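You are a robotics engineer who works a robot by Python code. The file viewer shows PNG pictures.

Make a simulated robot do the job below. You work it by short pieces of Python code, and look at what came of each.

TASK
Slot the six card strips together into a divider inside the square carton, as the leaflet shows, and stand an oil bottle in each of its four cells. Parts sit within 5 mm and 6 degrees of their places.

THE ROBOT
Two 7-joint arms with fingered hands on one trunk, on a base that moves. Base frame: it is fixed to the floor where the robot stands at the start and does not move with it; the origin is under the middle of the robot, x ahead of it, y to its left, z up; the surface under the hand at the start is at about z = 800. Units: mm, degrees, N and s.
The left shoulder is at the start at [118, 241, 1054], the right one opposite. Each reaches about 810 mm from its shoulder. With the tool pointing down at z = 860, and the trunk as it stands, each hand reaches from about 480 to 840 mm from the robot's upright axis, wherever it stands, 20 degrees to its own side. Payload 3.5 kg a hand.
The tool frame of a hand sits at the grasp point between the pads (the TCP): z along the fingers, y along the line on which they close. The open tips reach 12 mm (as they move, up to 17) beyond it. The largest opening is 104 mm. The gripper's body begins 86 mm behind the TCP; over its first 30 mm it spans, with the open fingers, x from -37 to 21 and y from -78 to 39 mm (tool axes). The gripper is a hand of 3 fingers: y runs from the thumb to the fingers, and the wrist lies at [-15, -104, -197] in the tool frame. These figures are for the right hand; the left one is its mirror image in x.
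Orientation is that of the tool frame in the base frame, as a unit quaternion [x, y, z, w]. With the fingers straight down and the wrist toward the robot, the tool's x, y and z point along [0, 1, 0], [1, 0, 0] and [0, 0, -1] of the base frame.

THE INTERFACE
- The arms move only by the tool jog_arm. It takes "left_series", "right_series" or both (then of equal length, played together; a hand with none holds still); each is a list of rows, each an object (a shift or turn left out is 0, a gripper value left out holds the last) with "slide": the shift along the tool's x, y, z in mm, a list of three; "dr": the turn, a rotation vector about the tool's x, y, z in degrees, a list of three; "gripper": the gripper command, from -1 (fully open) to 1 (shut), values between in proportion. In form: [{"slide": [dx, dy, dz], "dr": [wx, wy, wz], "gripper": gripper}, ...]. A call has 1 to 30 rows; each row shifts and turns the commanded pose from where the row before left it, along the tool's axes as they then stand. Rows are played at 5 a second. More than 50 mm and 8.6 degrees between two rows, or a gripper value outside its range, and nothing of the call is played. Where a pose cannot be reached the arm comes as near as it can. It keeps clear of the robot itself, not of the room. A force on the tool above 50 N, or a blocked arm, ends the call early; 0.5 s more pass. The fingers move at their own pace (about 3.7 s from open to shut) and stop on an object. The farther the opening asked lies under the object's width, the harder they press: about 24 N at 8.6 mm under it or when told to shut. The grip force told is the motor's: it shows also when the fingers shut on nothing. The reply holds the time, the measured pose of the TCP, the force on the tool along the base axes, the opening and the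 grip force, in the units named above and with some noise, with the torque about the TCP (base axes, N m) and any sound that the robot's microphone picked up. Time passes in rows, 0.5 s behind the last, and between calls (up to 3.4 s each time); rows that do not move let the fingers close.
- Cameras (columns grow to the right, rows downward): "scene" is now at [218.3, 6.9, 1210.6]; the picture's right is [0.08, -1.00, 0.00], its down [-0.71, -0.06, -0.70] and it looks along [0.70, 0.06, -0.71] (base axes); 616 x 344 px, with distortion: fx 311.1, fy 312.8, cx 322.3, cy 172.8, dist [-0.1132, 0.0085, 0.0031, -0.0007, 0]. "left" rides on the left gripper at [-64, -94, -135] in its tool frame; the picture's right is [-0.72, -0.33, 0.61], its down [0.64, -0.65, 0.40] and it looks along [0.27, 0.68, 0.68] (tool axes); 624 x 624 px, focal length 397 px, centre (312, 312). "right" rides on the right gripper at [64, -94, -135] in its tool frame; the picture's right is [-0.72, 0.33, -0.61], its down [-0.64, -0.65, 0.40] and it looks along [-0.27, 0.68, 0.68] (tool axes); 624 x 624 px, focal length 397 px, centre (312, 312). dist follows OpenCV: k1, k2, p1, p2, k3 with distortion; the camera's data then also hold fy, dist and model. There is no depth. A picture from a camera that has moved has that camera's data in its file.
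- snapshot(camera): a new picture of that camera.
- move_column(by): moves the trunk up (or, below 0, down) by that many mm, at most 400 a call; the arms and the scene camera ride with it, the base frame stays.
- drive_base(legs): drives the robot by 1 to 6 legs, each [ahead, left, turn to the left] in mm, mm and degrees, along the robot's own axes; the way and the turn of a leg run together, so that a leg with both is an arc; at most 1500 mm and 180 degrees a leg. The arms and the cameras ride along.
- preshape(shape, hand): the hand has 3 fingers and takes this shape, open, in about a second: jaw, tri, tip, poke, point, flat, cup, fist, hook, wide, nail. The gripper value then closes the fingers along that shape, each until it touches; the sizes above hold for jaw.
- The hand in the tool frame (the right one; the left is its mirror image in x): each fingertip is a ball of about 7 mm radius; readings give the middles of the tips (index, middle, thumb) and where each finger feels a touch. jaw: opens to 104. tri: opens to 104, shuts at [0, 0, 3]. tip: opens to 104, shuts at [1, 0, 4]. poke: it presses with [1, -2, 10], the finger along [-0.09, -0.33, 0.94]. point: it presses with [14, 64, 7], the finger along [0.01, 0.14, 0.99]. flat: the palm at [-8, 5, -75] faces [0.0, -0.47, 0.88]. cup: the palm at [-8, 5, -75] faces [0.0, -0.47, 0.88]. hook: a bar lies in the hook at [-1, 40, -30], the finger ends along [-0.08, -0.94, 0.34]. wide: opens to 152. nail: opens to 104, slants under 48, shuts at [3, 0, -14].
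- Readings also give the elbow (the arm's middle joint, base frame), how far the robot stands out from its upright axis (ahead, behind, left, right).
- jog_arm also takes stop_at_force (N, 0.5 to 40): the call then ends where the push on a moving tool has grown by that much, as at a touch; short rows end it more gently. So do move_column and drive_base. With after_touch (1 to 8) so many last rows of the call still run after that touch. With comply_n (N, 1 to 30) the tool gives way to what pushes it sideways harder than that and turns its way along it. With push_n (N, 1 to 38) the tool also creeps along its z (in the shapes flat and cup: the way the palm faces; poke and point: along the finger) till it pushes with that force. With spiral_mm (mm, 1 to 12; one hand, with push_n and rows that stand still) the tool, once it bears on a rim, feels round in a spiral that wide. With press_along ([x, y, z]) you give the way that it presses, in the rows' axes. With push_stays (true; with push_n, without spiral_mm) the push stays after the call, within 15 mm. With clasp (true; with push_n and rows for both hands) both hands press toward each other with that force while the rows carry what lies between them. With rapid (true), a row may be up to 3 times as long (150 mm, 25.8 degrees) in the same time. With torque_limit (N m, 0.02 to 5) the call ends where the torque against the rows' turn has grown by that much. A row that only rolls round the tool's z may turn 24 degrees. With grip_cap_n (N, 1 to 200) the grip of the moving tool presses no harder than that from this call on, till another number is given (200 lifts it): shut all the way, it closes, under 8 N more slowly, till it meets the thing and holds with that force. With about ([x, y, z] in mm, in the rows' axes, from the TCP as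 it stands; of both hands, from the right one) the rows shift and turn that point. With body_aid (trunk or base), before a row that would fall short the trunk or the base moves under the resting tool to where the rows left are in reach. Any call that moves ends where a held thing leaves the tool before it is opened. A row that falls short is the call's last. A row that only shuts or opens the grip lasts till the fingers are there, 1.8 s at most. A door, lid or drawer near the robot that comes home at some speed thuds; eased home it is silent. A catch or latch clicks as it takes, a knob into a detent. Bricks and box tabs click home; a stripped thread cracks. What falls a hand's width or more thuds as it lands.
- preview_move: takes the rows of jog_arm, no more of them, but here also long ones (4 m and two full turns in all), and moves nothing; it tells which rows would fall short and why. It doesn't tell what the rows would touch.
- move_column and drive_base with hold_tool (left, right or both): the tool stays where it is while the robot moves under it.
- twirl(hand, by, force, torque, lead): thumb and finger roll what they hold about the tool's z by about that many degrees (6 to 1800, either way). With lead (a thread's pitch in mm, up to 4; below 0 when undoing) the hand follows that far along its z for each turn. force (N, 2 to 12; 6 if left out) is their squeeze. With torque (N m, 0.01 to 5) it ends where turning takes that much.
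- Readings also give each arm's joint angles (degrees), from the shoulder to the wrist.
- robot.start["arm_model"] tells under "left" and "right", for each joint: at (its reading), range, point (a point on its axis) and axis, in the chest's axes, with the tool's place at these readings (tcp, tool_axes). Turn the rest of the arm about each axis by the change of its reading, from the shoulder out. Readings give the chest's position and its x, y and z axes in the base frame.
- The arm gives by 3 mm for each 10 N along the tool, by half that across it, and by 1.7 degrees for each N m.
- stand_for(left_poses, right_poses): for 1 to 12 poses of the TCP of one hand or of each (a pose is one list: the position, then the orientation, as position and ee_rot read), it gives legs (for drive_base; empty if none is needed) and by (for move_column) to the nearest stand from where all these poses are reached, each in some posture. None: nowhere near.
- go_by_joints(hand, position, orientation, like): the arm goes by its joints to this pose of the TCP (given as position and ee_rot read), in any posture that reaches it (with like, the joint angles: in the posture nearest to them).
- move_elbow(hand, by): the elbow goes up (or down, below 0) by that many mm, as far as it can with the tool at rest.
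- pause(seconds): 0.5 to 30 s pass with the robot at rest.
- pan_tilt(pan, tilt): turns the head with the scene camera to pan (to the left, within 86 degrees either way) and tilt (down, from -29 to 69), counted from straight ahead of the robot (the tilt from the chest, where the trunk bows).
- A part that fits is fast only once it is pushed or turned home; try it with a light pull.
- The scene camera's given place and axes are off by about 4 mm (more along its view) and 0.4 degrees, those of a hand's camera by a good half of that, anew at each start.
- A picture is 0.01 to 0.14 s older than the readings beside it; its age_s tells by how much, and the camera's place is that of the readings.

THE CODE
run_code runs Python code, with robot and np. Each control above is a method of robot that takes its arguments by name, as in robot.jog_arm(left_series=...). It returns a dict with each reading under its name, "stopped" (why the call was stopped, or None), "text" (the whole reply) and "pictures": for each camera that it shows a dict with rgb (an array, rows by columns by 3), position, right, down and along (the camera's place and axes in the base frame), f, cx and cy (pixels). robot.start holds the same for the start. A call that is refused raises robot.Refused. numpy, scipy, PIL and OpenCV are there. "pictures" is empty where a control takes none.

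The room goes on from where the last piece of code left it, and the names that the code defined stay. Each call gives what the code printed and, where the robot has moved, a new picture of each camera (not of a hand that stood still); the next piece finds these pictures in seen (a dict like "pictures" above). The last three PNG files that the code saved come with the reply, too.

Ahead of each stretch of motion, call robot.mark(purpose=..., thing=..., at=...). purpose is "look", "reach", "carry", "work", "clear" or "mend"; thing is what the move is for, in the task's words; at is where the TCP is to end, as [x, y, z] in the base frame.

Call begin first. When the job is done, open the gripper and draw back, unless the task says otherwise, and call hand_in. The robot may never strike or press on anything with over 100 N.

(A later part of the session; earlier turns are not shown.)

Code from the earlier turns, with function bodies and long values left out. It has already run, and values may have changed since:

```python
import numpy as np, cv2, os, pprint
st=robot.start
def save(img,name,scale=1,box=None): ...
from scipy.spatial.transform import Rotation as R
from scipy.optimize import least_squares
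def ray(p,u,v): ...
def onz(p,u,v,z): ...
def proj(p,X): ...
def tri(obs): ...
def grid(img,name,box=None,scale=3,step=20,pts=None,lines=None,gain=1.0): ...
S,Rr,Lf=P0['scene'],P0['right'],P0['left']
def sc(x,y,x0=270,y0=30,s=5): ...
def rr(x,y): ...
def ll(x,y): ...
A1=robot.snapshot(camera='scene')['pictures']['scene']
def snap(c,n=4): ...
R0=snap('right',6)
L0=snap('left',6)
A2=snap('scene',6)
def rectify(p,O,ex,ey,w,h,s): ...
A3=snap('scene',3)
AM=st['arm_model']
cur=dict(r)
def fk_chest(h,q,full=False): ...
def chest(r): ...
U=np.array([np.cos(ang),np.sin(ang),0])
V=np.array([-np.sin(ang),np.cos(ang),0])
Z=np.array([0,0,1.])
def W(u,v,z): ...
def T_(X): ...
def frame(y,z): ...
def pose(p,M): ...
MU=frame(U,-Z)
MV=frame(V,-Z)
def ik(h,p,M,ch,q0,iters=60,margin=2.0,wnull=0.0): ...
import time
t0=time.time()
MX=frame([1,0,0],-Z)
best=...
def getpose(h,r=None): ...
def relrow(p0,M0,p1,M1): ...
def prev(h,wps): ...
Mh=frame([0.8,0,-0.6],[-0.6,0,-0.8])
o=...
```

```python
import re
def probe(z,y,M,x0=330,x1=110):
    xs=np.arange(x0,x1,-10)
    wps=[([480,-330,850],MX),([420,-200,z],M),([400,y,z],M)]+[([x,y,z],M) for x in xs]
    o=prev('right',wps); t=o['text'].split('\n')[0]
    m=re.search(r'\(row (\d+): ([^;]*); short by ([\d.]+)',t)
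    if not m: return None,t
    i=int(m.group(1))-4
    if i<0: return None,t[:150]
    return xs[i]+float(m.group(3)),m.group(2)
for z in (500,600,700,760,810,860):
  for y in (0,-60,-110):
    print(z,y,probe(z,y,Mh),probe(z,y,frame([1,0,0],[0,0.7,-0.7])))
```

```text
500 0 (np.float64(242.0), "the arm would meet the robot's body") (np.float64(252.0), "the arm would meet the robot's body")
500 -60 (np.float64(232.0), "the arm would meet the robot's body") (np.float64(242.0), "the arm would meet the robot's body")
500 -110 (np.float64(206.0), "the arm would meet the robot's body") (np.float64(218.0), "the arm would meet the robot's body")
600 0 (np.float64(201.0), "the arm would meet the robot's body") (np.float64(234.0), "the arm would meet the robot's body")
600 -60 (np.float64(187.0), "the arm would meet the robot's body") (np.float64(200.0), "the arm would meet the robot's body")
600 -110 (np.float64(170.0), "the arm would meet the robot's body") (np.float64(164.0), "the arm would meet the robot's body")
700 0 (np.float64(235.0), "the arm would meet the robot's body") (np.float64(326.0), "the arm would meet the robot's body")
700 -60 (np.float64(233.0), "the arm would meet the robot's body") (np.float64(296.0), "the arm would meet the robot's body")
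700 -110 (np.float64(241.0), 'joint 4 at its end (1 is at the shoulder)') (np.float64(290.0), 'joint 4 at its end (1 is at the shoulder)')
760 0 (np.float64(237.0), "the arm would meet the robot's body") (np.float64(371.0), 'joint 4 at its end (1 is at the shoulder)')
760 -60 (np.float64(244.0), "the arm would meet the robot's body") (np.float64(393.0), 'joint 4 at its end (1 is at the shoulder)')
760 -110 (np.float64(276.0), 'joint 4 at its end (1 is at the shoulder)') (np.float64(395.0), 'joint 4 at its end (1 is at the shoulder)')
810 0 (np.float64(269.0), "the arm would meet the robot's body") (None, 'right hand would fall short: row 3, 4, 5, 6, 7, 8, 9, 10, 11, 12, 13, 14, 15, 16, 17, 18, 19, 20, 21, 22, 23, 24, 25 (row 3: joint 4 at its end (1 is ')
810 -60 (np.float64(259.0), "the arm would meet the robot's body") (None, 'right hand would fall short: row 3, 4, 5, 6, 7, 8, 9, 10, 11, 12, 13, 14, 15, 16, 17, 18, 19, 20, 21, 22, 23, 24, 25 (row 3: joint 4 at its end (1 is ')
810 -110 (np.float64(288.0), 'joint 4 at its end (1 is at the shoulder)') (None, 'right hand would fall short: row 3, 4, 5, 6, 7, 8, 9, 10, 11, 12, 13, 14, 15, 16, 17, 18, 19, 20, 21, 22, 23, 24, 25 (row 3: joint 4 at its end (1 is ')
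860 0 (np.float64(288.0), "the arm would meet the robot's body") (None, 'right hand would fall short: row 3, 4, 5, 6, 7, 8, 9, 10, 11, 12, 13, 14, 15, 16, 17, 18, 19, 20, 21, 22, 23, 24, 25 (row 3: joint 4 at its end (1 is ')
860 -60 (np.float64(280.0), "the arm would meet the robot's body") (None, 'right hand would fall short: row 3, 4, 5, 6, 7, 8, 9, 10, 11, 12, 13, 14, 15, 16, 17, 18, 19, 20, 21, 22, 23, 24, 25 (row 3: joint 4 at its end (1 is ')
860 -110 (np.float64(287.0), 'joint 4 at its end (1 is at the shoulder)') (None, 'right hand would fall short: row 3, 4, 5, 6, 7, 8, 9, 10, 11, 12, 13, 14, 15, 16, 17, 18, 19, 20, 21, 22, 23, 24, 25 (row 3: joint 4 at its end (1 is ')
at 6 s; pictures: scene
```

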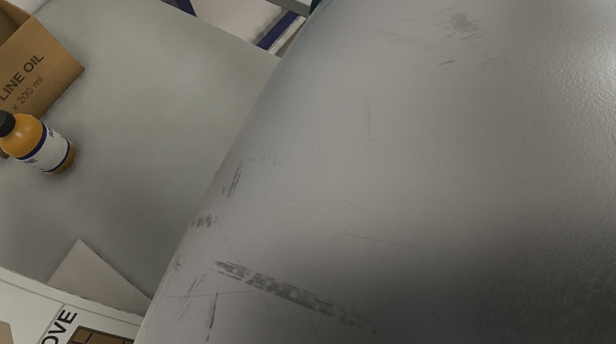

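```python
def upd(r):
    global cur
    cur={k:v for k,v in r.items() if k!='pictures'}
    return r
def brief(r=None):
    r=r or cur
    print('t',r['t'],'stopped',r.get('stopped'),'chest',r['chest position'],'base',r['robot x, y, heading'])
    for h in('left','right'):
        print(h,'uvz',T_(r[h+'_position']),'F',r[h+'_contact_force'],'w',r[h+'_grip_width'],'gf',r[h+'_grasp_force'],'q',r[h+'_joint angles'],'elbow',T_(r[h+'_elbow']),'tips',r[h+'_fingertips'])
    ex=[k for k in r if k not in st]
    for k in ex: print(k,r[k])
robot.mark(purpose="reach",thing="card strips",at=cur['left_position'])
upd(robot.move_column(by=120,hold_tool='both')); brief(); print(cur['chest axes'],cur['trunk travel left (down, up)'],cur['stands out'])
upd(robot.pan_tilt(pan=0,tilt=42))
A4=snap('scene',4); print(A4['position'],A4['along']*100)
for z in (600,660,700,740,780,820):
  print(z,[probe(z,y,Mh) for y in (0,-60,-110)])
```

```text
t 8.0 stopped None chest [52.3, 0.6, 1180.1] base [1.5, 0.4, -0.1]
left uvz [ 304.8  432.7 1165.3] F [0.2, -0.4, -0.1] w 103.7 gf 0.0 q [114.3, 68.3, -67.6, 122.6, 84.9, -96.3, 52.6] elbow [   2.7  547.1 1224.8] tips [[-5.7, 57.6, 3.3], [11.0, 58.9, 4.6], [0.4, -58.7, 1.6]]
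right uvz [ 567.7   10.5 1074.8] F [-0.9, -0.1, -0.2] w 103.8 gf 0.1 q [87.8, 43.3, -57.5, 112.8, 58.1, -98.5, 57.2] elbow [ 443.7 -287.5 1150.1] tips [[5.7, 57.3, 3.0], [-10.7, 58.9, 4.4], [0.3, -58.4, 2.4]]
[[0.9889, 0.0, -0.1486], [0.0, 1.0, 0.0], [0.1486, 0.0, 0.9889]] [-274.0, 480.0] [609.0, 240.0, 581.0, 503.0]
[ 163.6    0.1 1340.6] [ 74.4   0.1 -66.8]
600 [(np.float64(201.0), "the arm would meet the robot's body"), (np.float64(188.0), "the arm would meet the robot's body"), (np.float64(150.0), "the arm would meet the robot's body")]
660 [(np.float64(161.0), "the arm would meet the robot's body"), (np.float64(142.0), "the arm would meet the robot's body"), (None, 'every row is in reach')]
700 [(np.float64(164.0), "the arm would meet the robot's body"), (np.float64(150.0), "the arm would meet the robot's body"), (np.float64(126.0), "the arm would meet the robot's body")]
740 [(np.float64(185.0), "the arm would meet the robot's body"), (np.float64(173.0), "the arm would meet the robot's body"), (np.float64(165.0), "the arm would meet the robot's body")]
780 [(np.float64(198.0), "the arm would meet the robot's body"), (np.float64(192.0), "the arm would meet the robot's body"), (np.float64(188.0), "the arm would meet the robot's body")]
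820 [(np.float64(205.0), "the arm would meet the robot's body"), (np.float64(205.0), "the arm would meet the robot's body"), (np.float64(201.0), "the arm would meet the robot's body")]
at 10 s; pictures: scene
```

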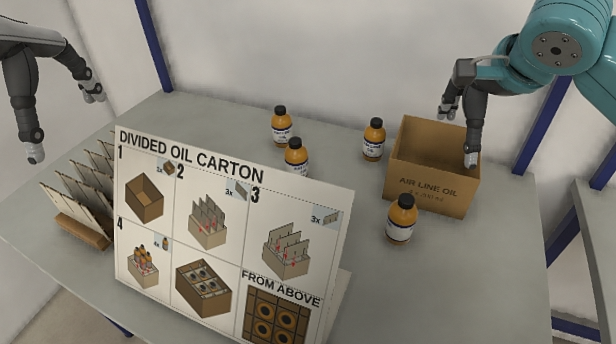

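```python
grid(A4['rgb'],'a.png',None,3,20,gain=1.2)
grid(A4['rgb'],'b.png',(260,95,500,255),7,10,gain=1.3)
grid(A4['rgb'],'c.png',(30,115,140,260),9,10,gain=1.3)
def onplane(p,u,v,n,d):
    o,r_=ray(p,u,v); return o+r_*(d-o@n)/(r_@n)
print('leg foot',T_(onz(A4,129,336,0)), 'leg top vis',T_(onplane(A4,104,317,V,995)))
for px in [(573,178),(590,190),(606,340),(535,174),(548,340),(160,91),(0,240),(140,342)]: print(px,T_(onz(A4,*px,813)))
print('bar',T_(onplane(A4,550,312,U,880)),T_(onplane(A4,600,322,U,880)))
```

```text
leg foot [273.7 997.    0. ] leg top vis [264.8 995.  210.9]
(573, 178) [ 930.8 -370.7  813. ]
(590, 190) [ 896.8 -410.3  813. ]
(606, 340) [ 475.9 -353.2  813. ]
(535, 174) [ 904.8 -261.8  813. ]
(548, 340) [ 446.6 -239.5  813. ]
(160, 91) [ 909.7 1017.5  813. ]
(0, 240) [212.1 892.8 813. ]
(140, 342) [201.  403.3 813. ]
bar [ 880.  -580.2  242.2] [ 880.  -768.9  265. ]
at 10 s; pictures: a.png, b.png, c.png
```

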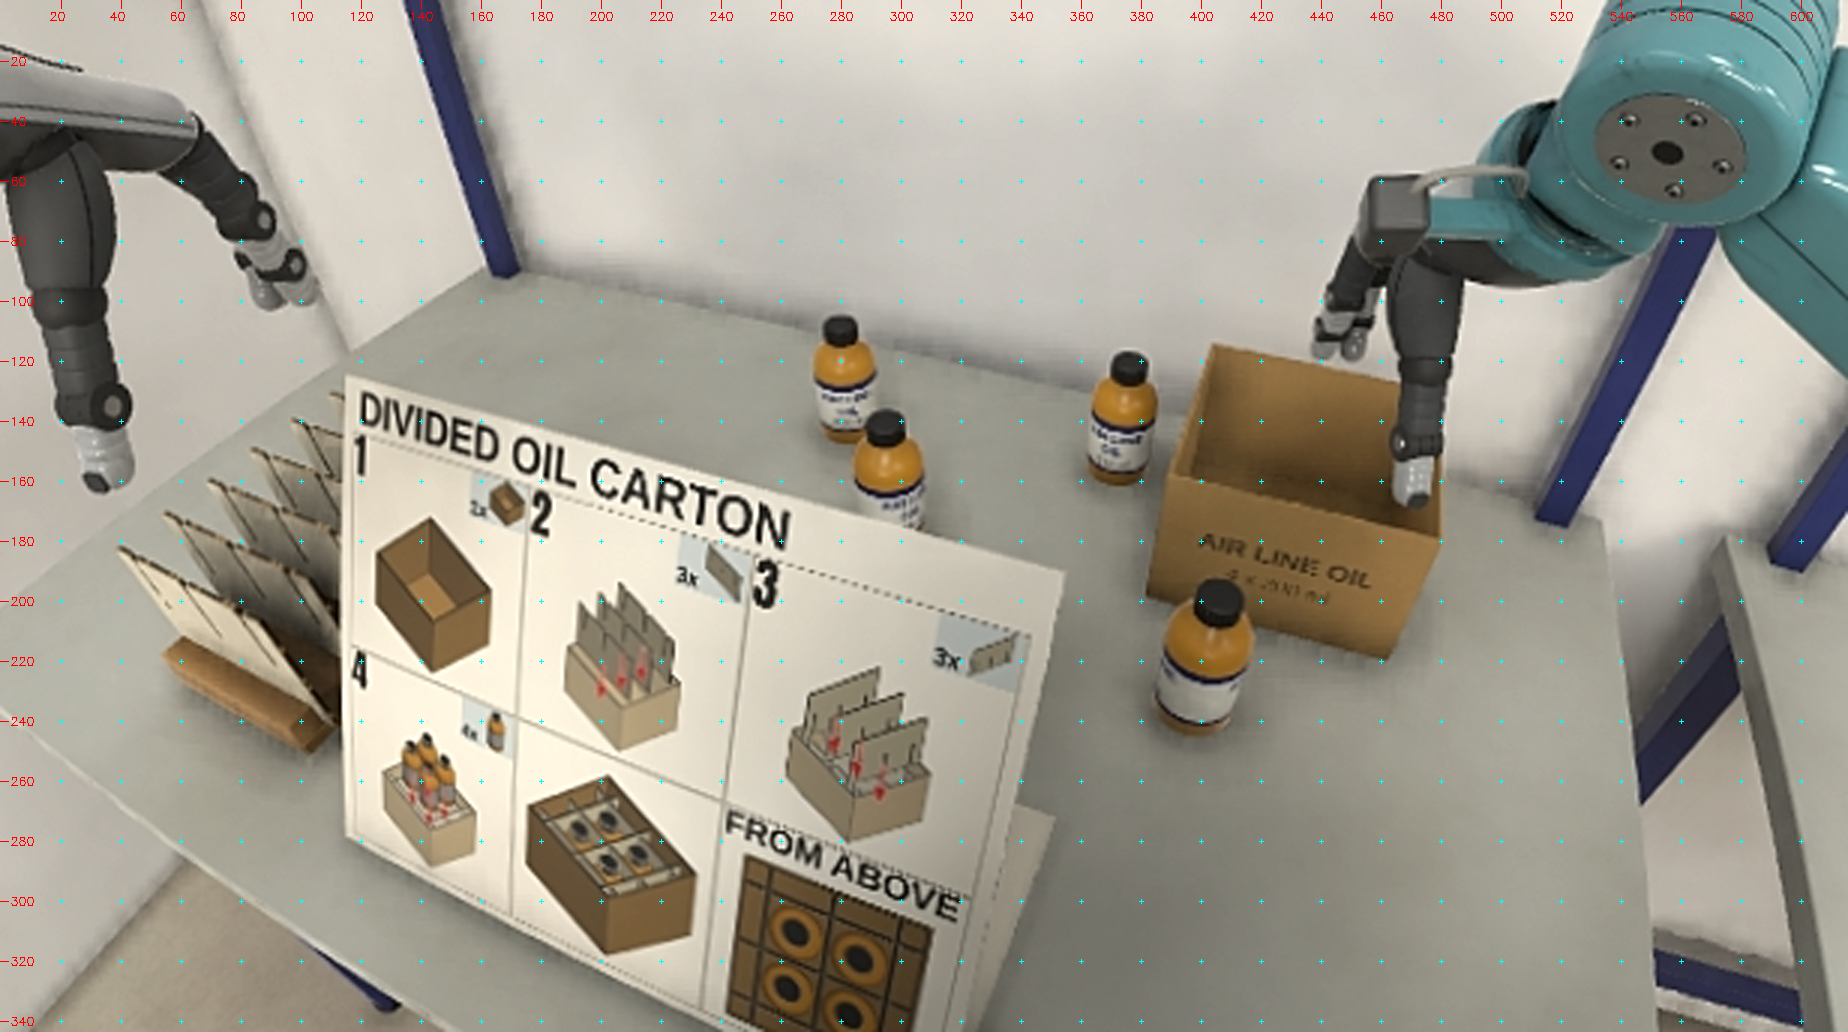

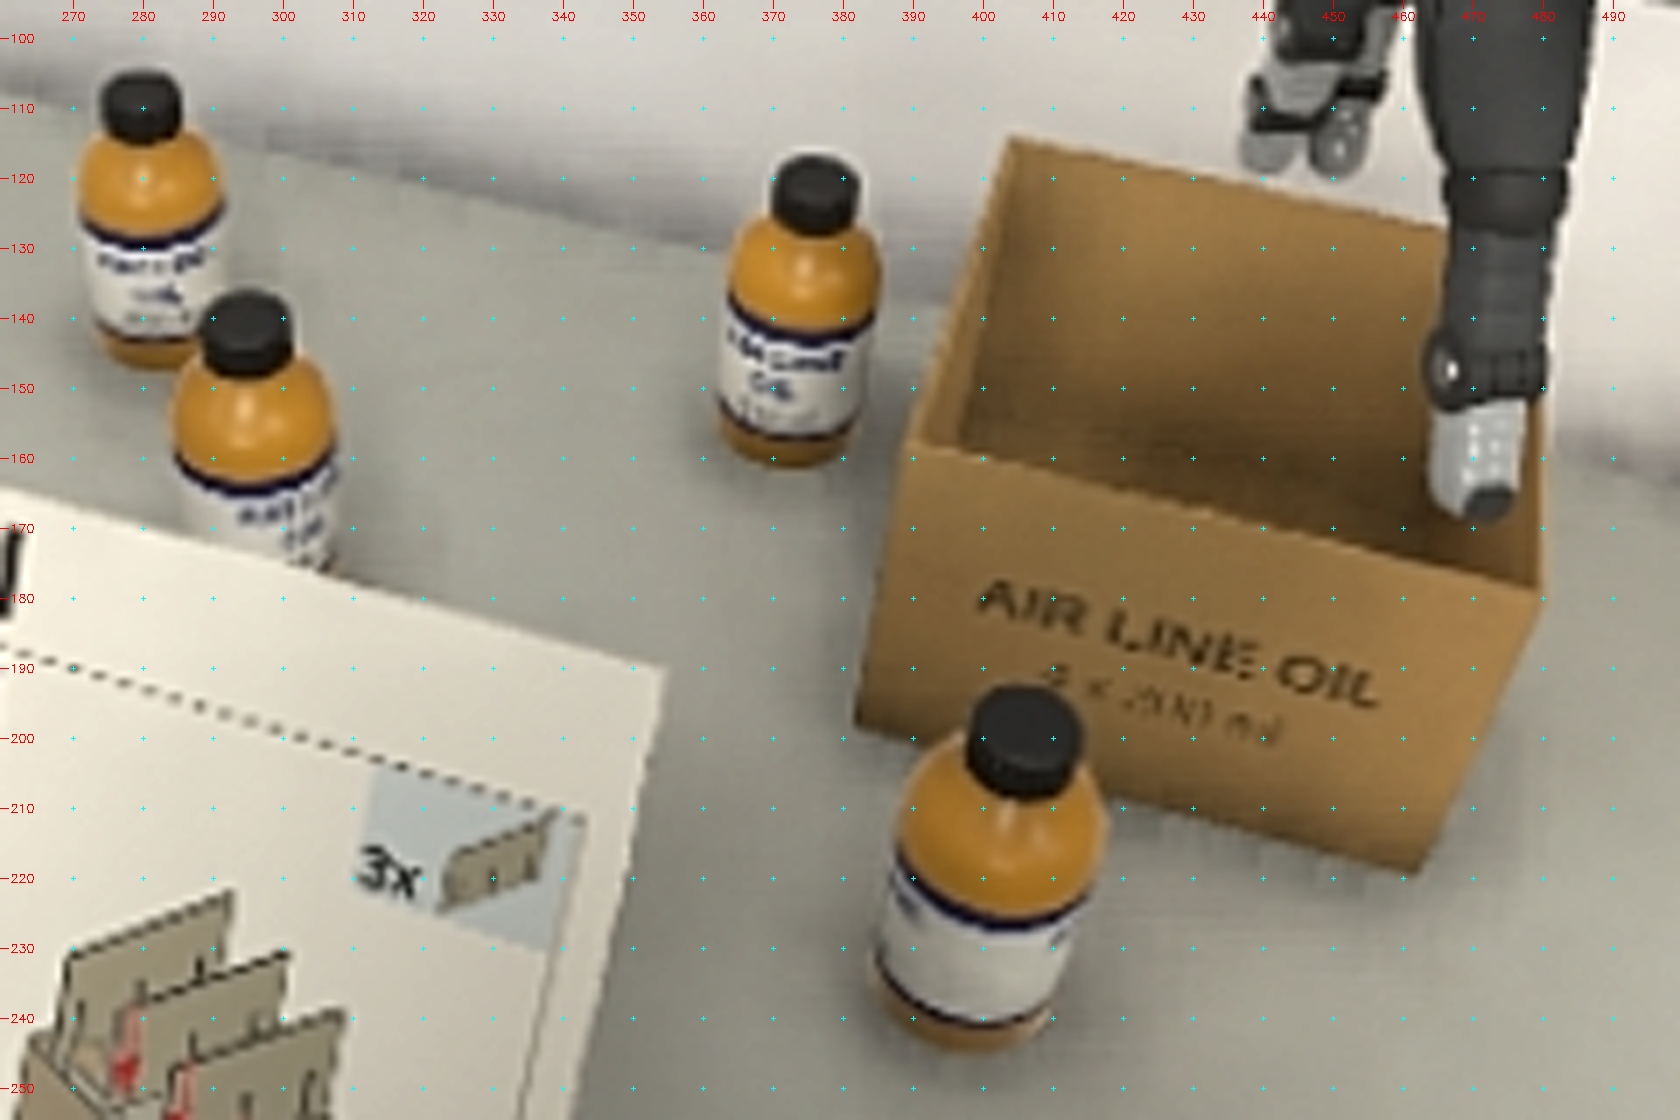

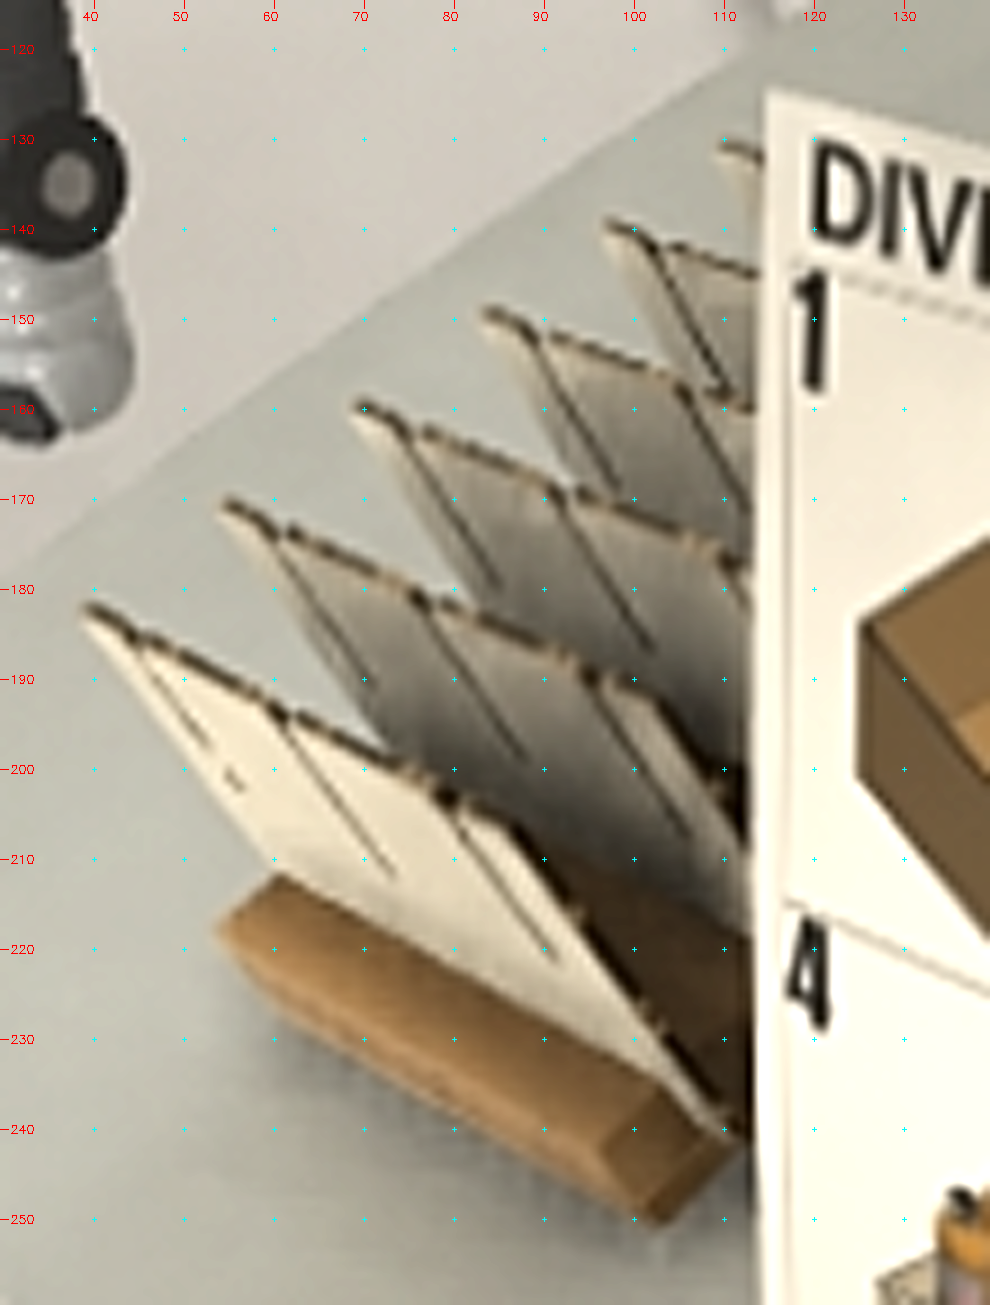

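```python
for p,c in((S,'scene'),(A1,'scene'),(A2,'scene'),(A3,'scene'),(A4,'scene'),(Rr,'right'),(R0,'right'),(Lf,'left'),(L0,'left')): p['cam']=c
def snap(c,n=4):
    ps=[robot.snapshot(camera=c)['pictures'][c] for i in range(n)]
    p=dict(ps[-1]); p['rgbf']=np.mean([q['rgb'].astype(np.float32) for q in ps],0); p['rgb']=p['rgbf'].round().astype(np.uint8); p['cam']=c; p['st']=dict(cur)
    return p
PAR={};PRI={}
def addp(n,v,s): PAR[n]=float(v);PRI[n]=(float(v),float(s))
for c,(sp,sa) in {'scene':(3,0.3),'left':(1.7,0.18),'right':(1.7,0.18)}.items():
    for i in range(3): addp(f'{c}_t{i}',0,sp*(1.5 if i==2 else 1)); addp(f'{c}_r{i}',0,sa)
def cor(p,P=None):
    P=P or PAR; c=p['cam']
    M=np.stack([p['right'],p['down'],p['along']],1)
    q=dict(p); q['position']=np.array(p['position'])+M@np.array([P[f'{c}_t{i}'] for i in range(3)])
    M2=M@cv2.Rodrigues(np.radians([P[f'{c}_r{i}'] for i in range(3)]))[0]
    q['right'],q['down'],q['along']=M2.T
    return q
def solve(resfn,free,loss='soft_l1',show=True):
    free=list(free)
    def f(x):
        P=dict(PAR);P.update(zip(free,x))
        return np.r_[resfn(P),[(P[n]-PRI[n][0])/PRI[n][1] for n in free]]
    s=least_squares(f,[PAR[n] for n in free],loss=loss,diff_step=None,x_scale=1.0)
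    PAR.update(zip(free,map(float,s.x)))
    sd=np.sqrt(np.diag(np.linalg.pinv(s.jac.T@s.jac)))
    if show: print('rms %.2f'%np.sqrt(np.mean(s.fun[:-len(free)]**2)),' '.join(f'{n}={PAR[n]:.2f}({d:.2f})' for n,d in zip(free,sd)))
    return s
def Rz(a):
    a=np.radians(a);return np.array([[np.cos(a),-np.sin(a),0],[np.sin(a),np.cos(a),0],[0,0,1]])
BT=np.stack([U,V,Z],1)
for n,v,s in[('cu',748,30),('cv',23,30),('ca',0,5),('cW',180,20),('zt',813,20),('cH',122,20),('ru',326,30),('rv',695,30),('ra',0,5),('rp',45,10),('sL',172,20),('rz',925,20),('sp',62,10),('lu',412,30),('lv',330,30),('la',0,5),('lz',1070,30),('lW',420,30)]: addp(n,v,s)
def cpt(P,a,b,z): return W(P['cu'],P['cv'],0)+BT@Rz(P['ca'])@np.array([a,b,z])
def cc(i,j,k): return lambda P: cpt(P,i*P['cW']/2,j*P['cW']/2,P['zt']+k*P['cH'])
def rpt(P,k,b,dz=0,a=0): return W(P['ru'],P['rv'],0)+BT@Rz(P['ra'])@np.array([k*P['rp']+a,b,P['rz']+dz])
def re_(k,j): return lambda P: rpt(P,k,j*P['sL']/2)
def rs_(k,j): return lambda P: rpt(P,k,j*P['sp'])
def lt(j): return lambda P: W(P['lu'],P['lv'],0)+BT@Rz(P['la'])@np.array([0,j*P['lW']/2,P['lz']])
a4=lambda x,y: sc(x,y,260,95,7); a4r=lambda x,y: sc(x,y,30,115,9); a2=lambda x,y: sc(x,y,280,140,10); l0=lambda x,y: sc(x,y,205,305,7); s0=lambda x,y: sc(x,y,0,60,9); r0=lambda x,y: sc(x,y,140,220,5)
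OBS=[(S,cc(-1,1,1),sc(817,375)),(S,cc(1,1,1),sc(897,153)),(S,cc(1,-1,1),sc(1364,272)),(S,cc(-1,-1,1),sc(1396,540)),(S,cc(-1,1,0),sc(739,645)),(S,cc(-1,-1,0),sc(1234,805)),
(R0,cc(-1,1,1),r0(303,314)),(R0,cc(1,1,1),r0(889,67)),(R0,cc(-1,1,0),r0(65,573)),(R0,cc(-1,-1,0),r0(540,1281)),
(A4,cc(-1,1,1),a4(906,443)),(A4,cc(1,1,1),a4(1007,135)),(A4,cc(-1,-1,1),a4(1543,597)),(A4,cc(-1,1,0),a4(853,724)),(A4,cc(-1,-1,0),a4(1420,877)),
(A3,cc(-1,-1,1),rr(102,49)),(A3,cc(-1,-1,0),rr(255,208)),(A1,cc(1,1,1),sc(1050,777,0,0,2.5)),(A1,cc(1,-1,1),sc(1288,809,0,0,2.5))]
for k,px in enumerate([(83,607),(222,502),(357,404),(484,311),(605,223),(720,146)]): OBS.append((A4,re_(k,1),a4r(*px)))
for k,px in enumerate([(245,317),(407,294),(560,274),(712,254),(862,238),(1003,220)]): OBS.append((A2,re_(k,1),a2(*px)))
for k,px in enumerate([(152,517),(318,412),(481,313),(636,219)]): OBS.append((S,re_(k,1),s0(*px)))
OBS+=[(A4,re_(0,-1),a4r(510,828)),(A4,re_(1,-1),a4r(654,702)),(A2,re_(0,-1),a2(477,690)),(A2,re_(1,-1),a2(674,650)),(S,re_(0,-1),s0(545,752)),(S,re_(1,-1),s0(735,617)),
(L0,re_(0,1),l0(100,1311)),(L0,re_(1,-1),l0(820,700)),(L0,re_(5,-1),l0(802,110)),(L0,rs_(5,-1),l0(716,146)),(L0,rs_(5,0),l0(472,250)),(L0,rs_(2,-1),l0(714,520)),(L0,rs_(1,-1),l0(718,727)),(L0,rs_(0,1),l0(185,1298)),
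(S,lt(1),rr(272,113)),(S,lt(-1),rr(1207,334)),(A4,lt(1),a4r(767,88)),(A4,lt(-1),a4(667,670)),(L0,lt(1),l0(586,222)),(A2,lt(1),a2(1163,64)),(A1,lt(1),sc(156,759,0,0,2.5))]
def res_pts(P,obs=None,sig=0.5):
    out=[];cache={}
    for p,fn,px in (obs or OBS):
        if id(p) not in cache: cache[id(p)]=cor(p,P)
        out.append((proj(cache[id(p)],fn(P))[0]-px)/sig)
    return np.concatenate(out)
s=solve(res_pts,list(PAR))
```

```text
rms 10.28 scene_t0=-1.23(1.43) scene_r0=-0.49(0.10) scene_t1=2.00(0.98) scene_r1=-0.16(0.09) scene_t2=0.66(0.82) scene_r2=0.18(0.06) left_t0=-0.23(1.44) left_r0=0.11(0.16) left_t1=0.59(1.25) left_r1=-0.19(0.20) left_t2=-4.18(3.29) left_r2=-0.05(0.17) right_t0=-1.17(1.56) right_r0=0.03(0.14) right_t1=0.02(1.22) right_r1=-0.05(0.15) right_t2=0.92(1.86) right_r2=-0.02(0.14) cu=759.58(3.52) cv=19.79(1.07) ca=0.20(0.15) cW=186.13(1.20) zt=801.45(2.74) cH=122.34(0.94) ru=329.83(1.28) rv=704.40(3.06) ra=-1.16(0.19) rp=40.30(0.26) sL=177.16(1.49) rz=920.77(2.07) sp=65.56(0.86) lu=416.92(1.37) lv=332.19(1.35) la=-0.32(0.15) lz=1064.00(1.44) lW=423.38(2.12)
at 10 s; pictures: none, as the robot has not moved
```

```python
rs=res_pts(PAR).reshape(-1,2)*0.5
for i,(o,e) in enumerate(zip(OBS,rs)):
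    if np.linalg.norm(e)>1: print(i,o[0]['cam'],np.array(o[2]),e)
def strip_outline(P,k):
    L=P['sL']/2; return np.array([rpt(P,k,L,-105),rpt(P,k,L),rpt(P,k,-L),rpt(P,k,-L,-105)])
q=cor(L0)
grid(L0['rgb'],'b.png',(205,305,395,525),6,0,lines=[proj(q,strip_outline(PAR,k)) for k in range(6)],pts=[proj(q,rs_(k,j)(PAR))[0] for k in range(6) for j in(-1,0,1)])
```

```text
38 scene [346.9 204.6] [0.3 1.2]
42 left [321.7 404.6] [ 1.  32.5]
43 left [319.1 320.3] [-1.1 -0.3]
44 left [306.9 325.4] [-1.6 -0. ]
46 left [306.6 378.9] [ 0.3 29.2]
47 left [307.1 408.4] [ 0.4 32.1]
at 10 s; pictures: b.png
```

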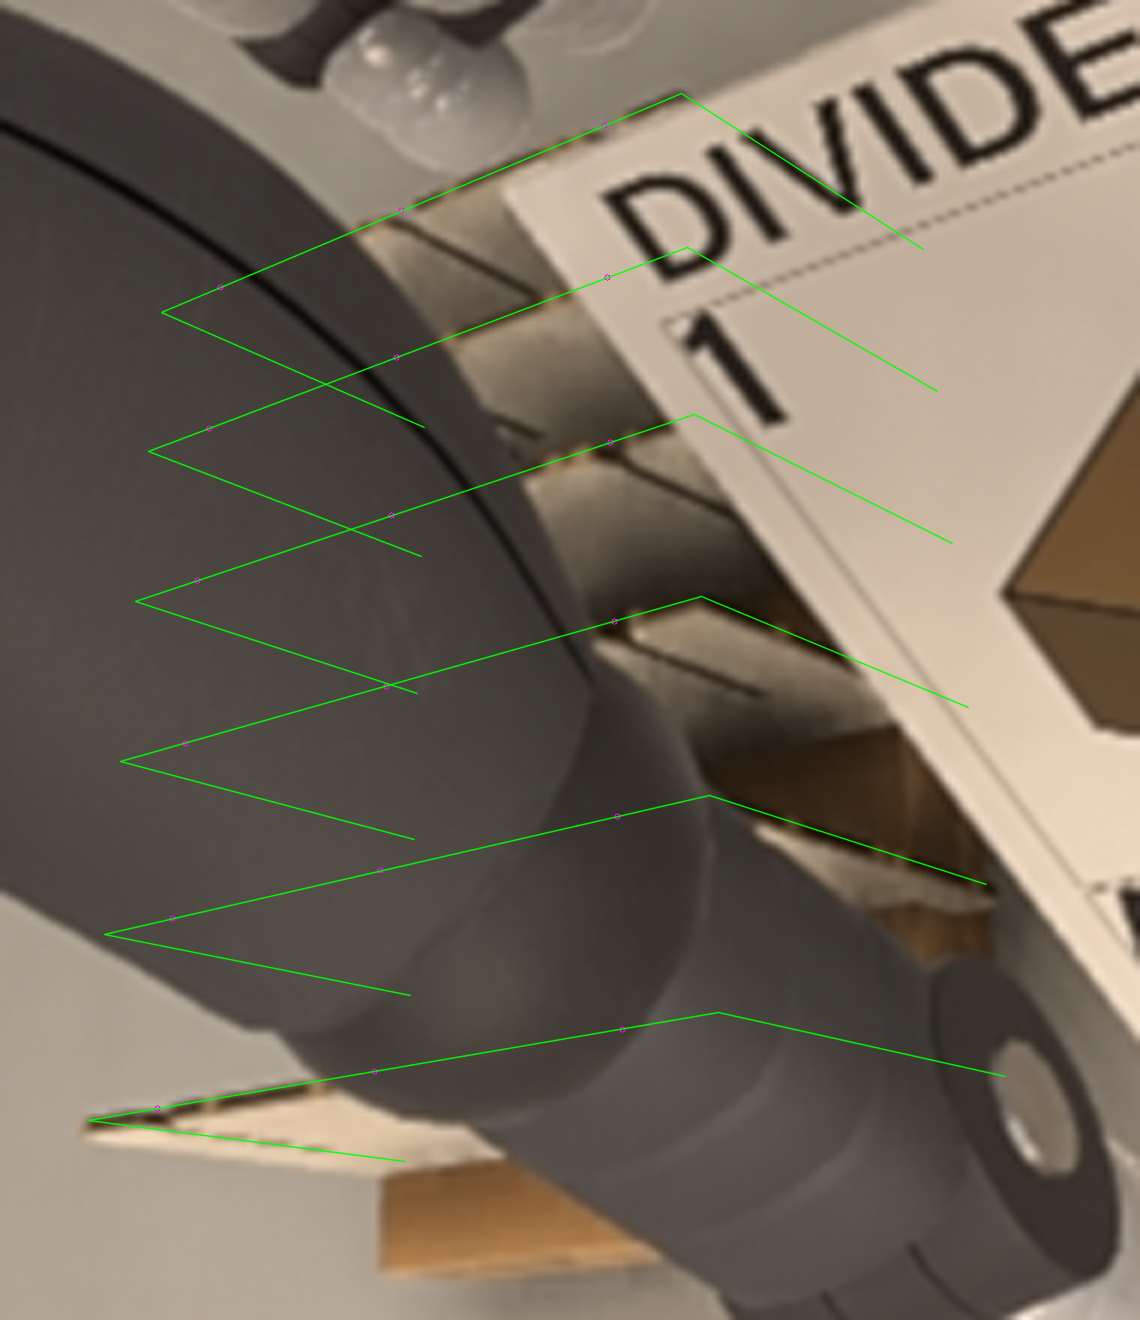

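```python
OBS[42]=(L0,re_(2,-1),OBS[42][2]);OBS[46]=(L0,rs_(3,-1),OBS[46][2]);OBS[47]=(L0,rs_(2,-1),OBS[47][2])
PRI['zt']=(800,3)
s=solve(res_pts,list(PAR))
def rot(a,th):
    a=np.array(a,float);a=a/np.linalg.norm(a);return cv2.Rodrigues(a*np.radians(th))[0]
ZERO={h:fk_chest(h,[0]*7,True) for h in('left','right')}
def aik(h,p,M,ch,swivels=np.arange(-180,180,5.)):
    c,C=ch; pc=C.T@(np.array(p)-c); Mc=C.T@M
    P0_,T0,pts,axs=ZERO[h]; sg=1 if h=='left' else -1
    Sx=pts[1];E0=pts[3];W0=pts[5]; Rw=Mc@T0.T; w=pc+Rw@(W0-P0_); d=np.linalg.norm(w-Sx)
    g=np.arange(12,145,1.); 
    if not hasattr(aik,'tab'): aik.tab=np.array([np.linalg.norm(E0+rot([0,-1,0],a)@(W0-E0)-Sx) for a in g])
    if d>aik.tab[0] or d<aik.tab[-1]: return [],d
    q4=np.interp(-d,-aik.tab,g); R4=rot([0,-1,0],q4); w0=E0+R4@(W0-E0)-Sx
    a0=w0/np.linalg.norm(w0); b0=(E0-Sx)-a0*((E0-Sx)@a0); b0/=np.linalg.norm(b0); F0=np.stack([a0,b0,np.cross(a0,b0)],1)
    a=(w-Sx)/d; dn=C.T@(-Z); b=dn-a*(dn@a); b/=np.linalg.norm(b)
    lo,hi=np.array(AM[h]['range']).T; out=[]
    for sw in swivels:
        bb=rot(a,sg*sw)@b; R3=np.stack([a,bb,np.cross(a,bb)],1)@F0.T
        e=R.from_matrix(R3).as_euler('YXZ',degrees=True); Rr_=R4.T@R3.T@Rw; f=R.from_matrix(Rr_).as_euler('ZYZ',degrees=True)
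        for e_ in (e,[e[0]+180,180-e[1],e[2]+180]):
          for f_ in (f,[f[0]+180,-f[1],f[2]+180]):
            q=np.array([-e_[0],sg*e_[1],sg*e_[2],q4,sg*f_[0],-f_[1],sg*f_[2]]); q=(q+180)%360-180
            mg=min((q-lo).min(),(hi-q).min())
            if mg>0: out.append((sw,mg,q,C@(Sx+R3@(E0-Sx))+c))
    return out,d
ch=chest(cur); p,M=getpose('right'); o,d=aik('right',p,M,ch); print(d,cur['right_joint angles']); 
for x in o: 
    if x[2][5]<0 and x[0]%15==0: print(x[0],round(x[1]),x[2],T_(x[3]))
def chest_at(u0,v0,hd):
    c,C=chest(cur); b=cur['robot x, y, heading']; Rb=Rz(hd-b[2]); return Rb@(c-np.array([b[0],b[1],0]))+W(u0,v0,0),Rb@C
def summ(h,p,M,ch):
    o,d=aik(h,p,M,ch); o=[x for x in o if x[2][5]<0 and x[1]>5]
    return f"d{d:.0f}"+(f"[{min(x[0] for x in o):.0f},{max(x[0] for x in o):.0f}]" if o else "[--]")
for u0,v0,hd in [(0,120,0),(30,120,0),(30,150,0),(30,150,10),(30,180,10),(30,200,15),(40,220,20)]:
    ch=chest_at(u0,v0,hd); print((u0,v0,hd),'sh',T_(ch[1]@ZERO['left'][2][1]+ch[0]),T_(ch[1]@ZERO['right'][2][1]+ch[0]))
    print('  rack',[summ('left',W(u,v,912),MU,ch) for u,v in((330,737),(410,737),(530,672))])
    print('  low ',[summ('right',W(u,-12,z),MU,ch) for u in(695,825) for z in(905,1040)])
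    print('  up  ',[summ('right',W(750,v,z),rot(V,-20)@MV,ch) for v in(-45,85) for z in(905,1040)])
```

```text
rms 0.61 scene_t0=-1.27(1.36) scene_r0=-0.51(0.10) scene_t1=2.04(0.97) scene_r1=-0.16(0.09) scene_t2=0.84(0.75) scene_r2=0.18(0.06) left_t0=-0.43(1.45) left_r0=0.03(0.13) left_t1=0.10(1.12) left_r1=-0.18(0.19) left_t2=-1.19(2.01) left_r2=-0.06(0.16) right_t0=-1.20(1.52) right_r0=0.03(0.14) right_t1=0.07(1.21) right_r1=-0.05(0.15) right_t2=1.24(1.71) right_r2=-0.01(0.14) cu=760.08(2.89) cv=19.75(1.03) ca=0.20(0.15) cW=186.30(1.02) zt=800.70(2.08) cH=122.51(0.81) ru=329.57(1.21) rv=703.67(2.99) ra=-1.32(0.16) rp=40.16(0.25) sL=177.05(1.40) rz=920.94(1.98) sp=65.39(0.74) lu=417.06(1.31) lv=332.30(1.33) la=-0.34(0.15) lz=1063.72(1.38) lW=423.51(2.04)
370.1161899051103 [87.9, 43.3, -57.5, 112.8, 58.2, -98.6, 57.2]
45.0 1 [  71.5   30.3  -33.5  112.6   42.6 -113.8   43.9] [ 437.1 -236.4 1076.4]
60.0 11 [  81.    39.5  -48.   112.6   53.3 -104.2   53. ] [ 441.9 -273.8 1121.4]
75.0 22 [ 94.8  46.  -66.3 112.6  62.1 -93.3  60. ] [ 439.  -300.2 1173.7]
90.0 31 [112.1  48.7 -88.1 112.6  69.5 -81.5  65.3] [ 428.8 -313.7 1229.9]
105.0 31 [ 129.8   46.8 -110.2  112.6   76.2  -69.2   69.2] [ 411.9 -313.4 1286. ]
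105.0 14 [-50.2 133.2  69.8 112.6  76.2 -69.2  69.2] [ 411.9 -313.4 1286. ]
120.0 18 [ 144.3   40.8 -129.3  112.6   82.7  -56.5   71.9] [ 389.4 -299.4 1338.4]
120.0 8 [-35.7 139.2  50.7 112.6  82.7 -56.5  71.9] [ 389.4 -299.4 1338.4]
135.0 3 [ 154.5   32.  -144.3  112.6   89.7  -43.7   73. ] [ 362.9 -272.6 1383.3]
(0, 120, 0) sh [ -21.7  369.9 1177.1] [ 153.   -78.2 1177.1]
  rack ['d460[-150,165]', 'd508[-145,135]', 'd552[-140,135]']
  low  ['d447[-135,140]', 'd445[-140,135]', 'd575[-140,135]', 'd573[-145,135]']
  up   ['d554[-145,120]', 'd551[-150,120]', 'd553[-140,125]', 'd549[-145,125]']
(30, 120, 0) sh [   8.3  369.9 1177.1] [ 183.   -78.2 1177.1]
  rack ['d445[-155,165]', 'd489[-145,160]', 'd528[-140,130]']
  low  ['d417[-35,140]', 'd415[-40,135]', 'd545[-140,135]', 'd543[-145,130]']
  up   ['d525[-145,155]', 'd521[-155,120]', 'd523[-140,125]', 'd520[-145,125]']
(30, 150, 0) sh [   8.3  399.9 1177.1] [ 183.   -48.2 1177.1]
  rack ['d419[-155,165]', 'd466[-145,155]', 'd511[-140,130]']
  low  ['d415[-140,145]', 'd412[-145,140]', 'd543[-140,130]', 'd541[-145,125]']
  up   ['d530[-145,160]', 'd526[-155,120]', 'd521[-140,125]', 'd517[-145,125]']
(30, 150, 10) sh [ -34.7  392.3 1177.1] [ 215.1  -18.7 1177.1]
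  rack ['d449[-140,140]', 'd500[-140,135]', 'd551[-135,135]']
  low  ['d383[-150,160]', 'd380[-160,145]', 'd511[-145,160]', 'd509[-155,150]']
  up   ['d506[-180,175]', 'd502[-170,170]', 'd488[-145,160]', 'd484[-155,125]']
(30, 180, 10) sh [ -34.7  422.3 1177.1] [ 215.1   11.3 1177.1]
  rack ['d426[-140,140]', 'd479[-140,135]', 'd535[-35,135]']
  low  ['d385[-155,165]', 'd382[-170,150]', 'd512[-150,165]', 'd510[-160,155]']
  up   ['d514[-180,175]', 'd510[-175,175]', 'd489[-150,165]', 'd485[-160,125]']
(30, 200, 15) sh [ -55.6  435.8 1177.1] [ 229.1   48.1 1177.1]
  rack ['d429[-35,135]', 'd485[-35,130]', 'd547[-25,140]']
  low  ['d377[-170,170]', 'd374[-170,150]', 'd503[-180,165]', 'd501[-170,160]']
  up   ['d514[-180,175]', 'd510[-180,175]', 'd479[-155,175]', 'd475[-170,160]']
(40, 220, 20) sh [ -65.8  447.4 1177.1] [ 251.6   86.1 1177.1]
  rack ['d427[-25,130]', 'd485[-25,135]', 'd551[-10,140]']
  low  ['d365[-180,165]', 'd362[-165,145]', 'd488[-180,175]', 'd486[-180,160]']
  up   ['d510[-180,175]', 'd506[-180,175]', 'd465[-180,175]', 'd461[-180,175]']
at 10 s; pictures: none, as the robot has not moved
```

```python
robot.mark(purpose="look",thing="card strips and room under the bench",at=cur['left_position'])
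upd(robot.pan_tilt(pan=55,tilt=55))
A5=snap('scene',4); print(T_(A5['position']))
q=cor(A5)
grid(A5['rgb'],'a.png',None,3,0,gain=1.3,lines=[proj(q,[W(270,v,z) for v in np.linspace(100,1000,20)]) for z in (0,250)])
```

```text
[  91.    99.2 1322.6]
at 12 s; pictures: scene, a.png
```

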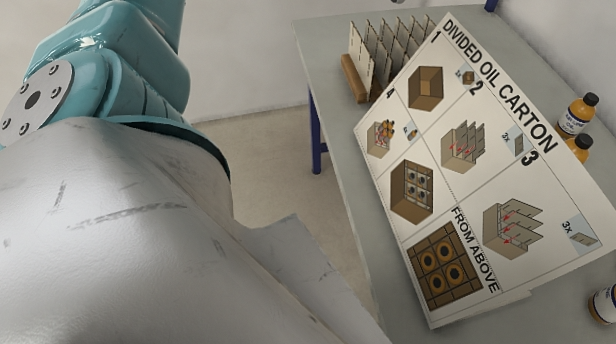

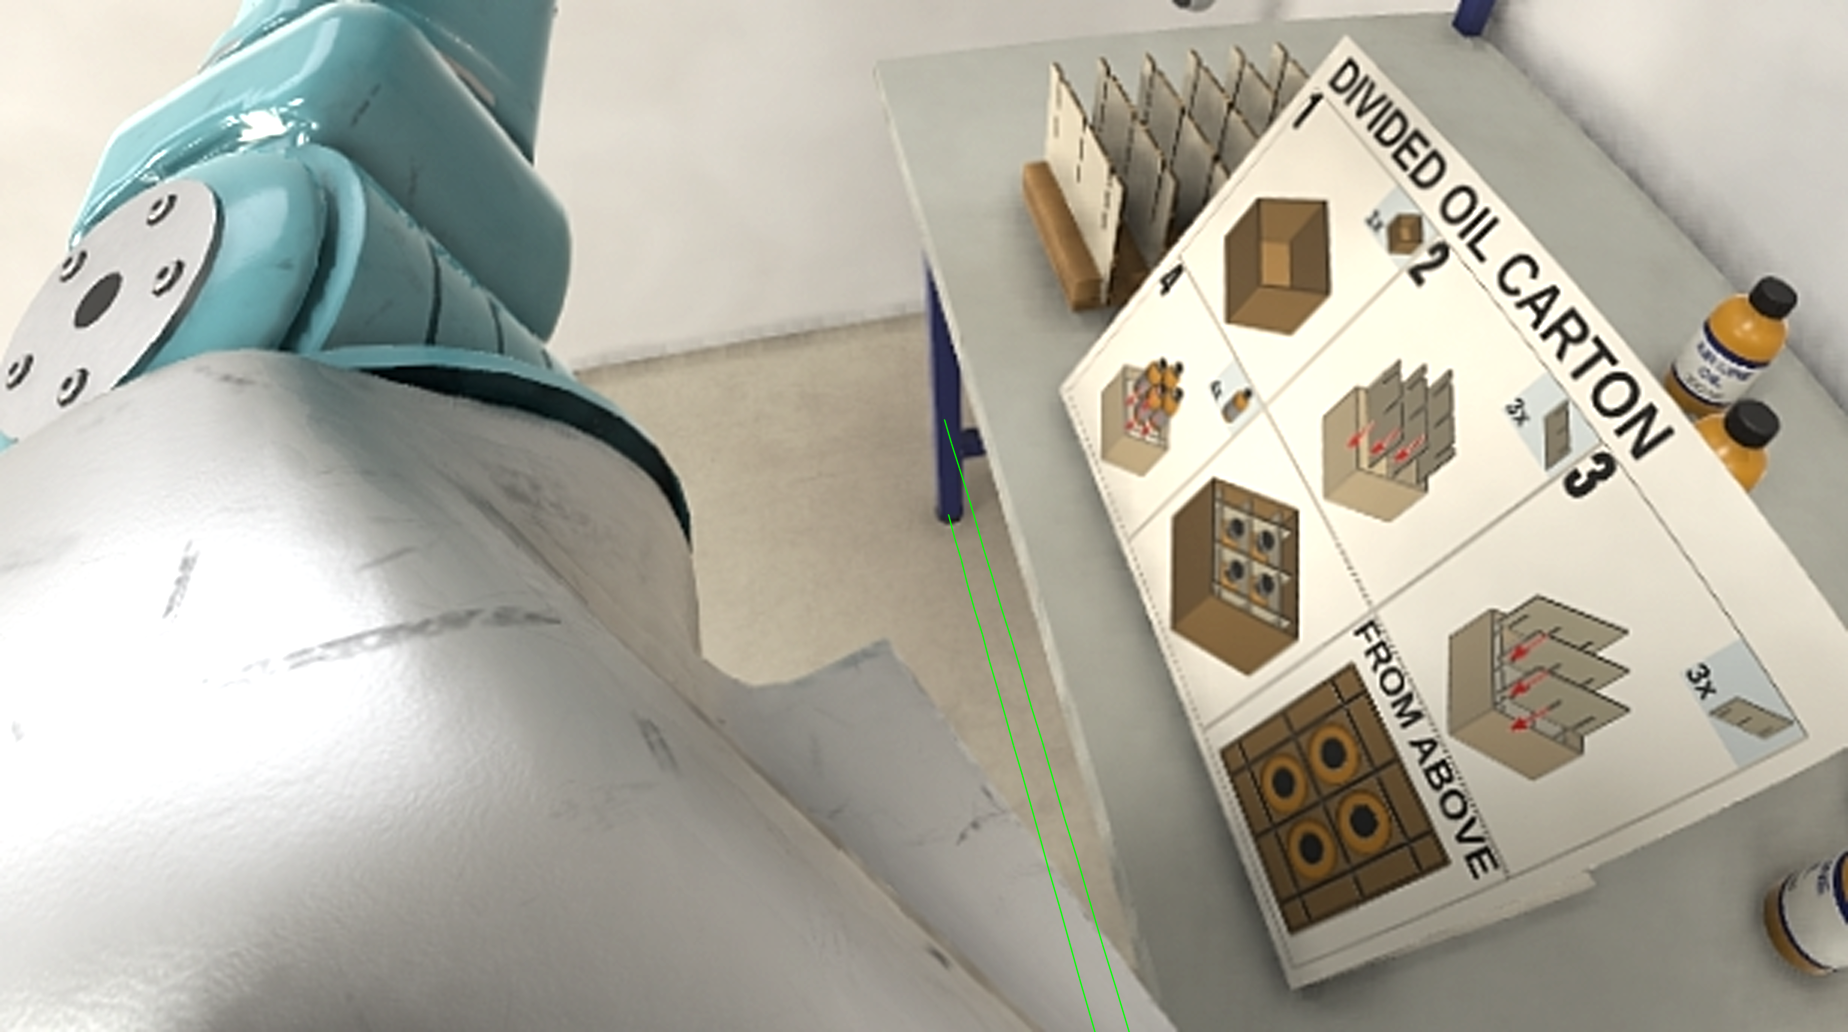

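```python
tg=W(30,160,0); b=cur['robot x, y, heading']
robot.mark(purpose="reach",thing="card strip",at=[float(x) for x in W(330,665,912)])
upd(robot.drive_base(legs=[[float(tg[0]-b[0]),float(tg[1]-b[1]),0]])); brief()
A6=snap('scene');L1=snap('left');R1=snap('right')
for h,p in(('left',L1),('right',R1)):
    P,M=getpose(h); c,C=chest(cur); Pf,Tf=fk_chest(h,cur[h+'_joint angles'])
    print(h,M.T@(p['position']-P),(C@Tf).T@(p['position']-(C@Pf+c)),P-(C@Pf+c))
```

```text
t 13.3 stopped None chest [139.8, 139.1, 1180.6] base [82.0, 139.8, 0.2]
left uvz [ 337.4  593.3 1165.6] F [0.1, 0.9, 0.4] w 103.7 gf 0.0 q [114.4, 68.2, -67.5, 122.5, 85.0, -96.5, 52.5] elbow [  33.3  710.2 1221.7] tips [[-5.7, 57.6, 3.3], [11.0, 58.9, 4.6], [0.4, -58.7, 1.6]]
right uvz [ 596.6  171.3 1075.2] F [0.0, -0.7, -0.1] w 103.8 gf 0.0 q [87.9, 43.3, -57.5, 112.9, 58.2, -98.6, 57.3] elbow [ 473.  -130.9 1145.9] tips [[5.7, 57.3, 3.0], [-10.7, 58.9, 4.4], [0.3, -58.4, 2.4]]
left [ -64.4  -96.3 -136.4] [ -65.9  -95.2 -135.8] [ 1.4 -1.5 -0.4]
right [  63.3  -94.1 -136. ] [  62.3  -95.1 -135.6] [-0.9 -0.8 -0.4]
at 13 s; pictures: scene, right, left
```

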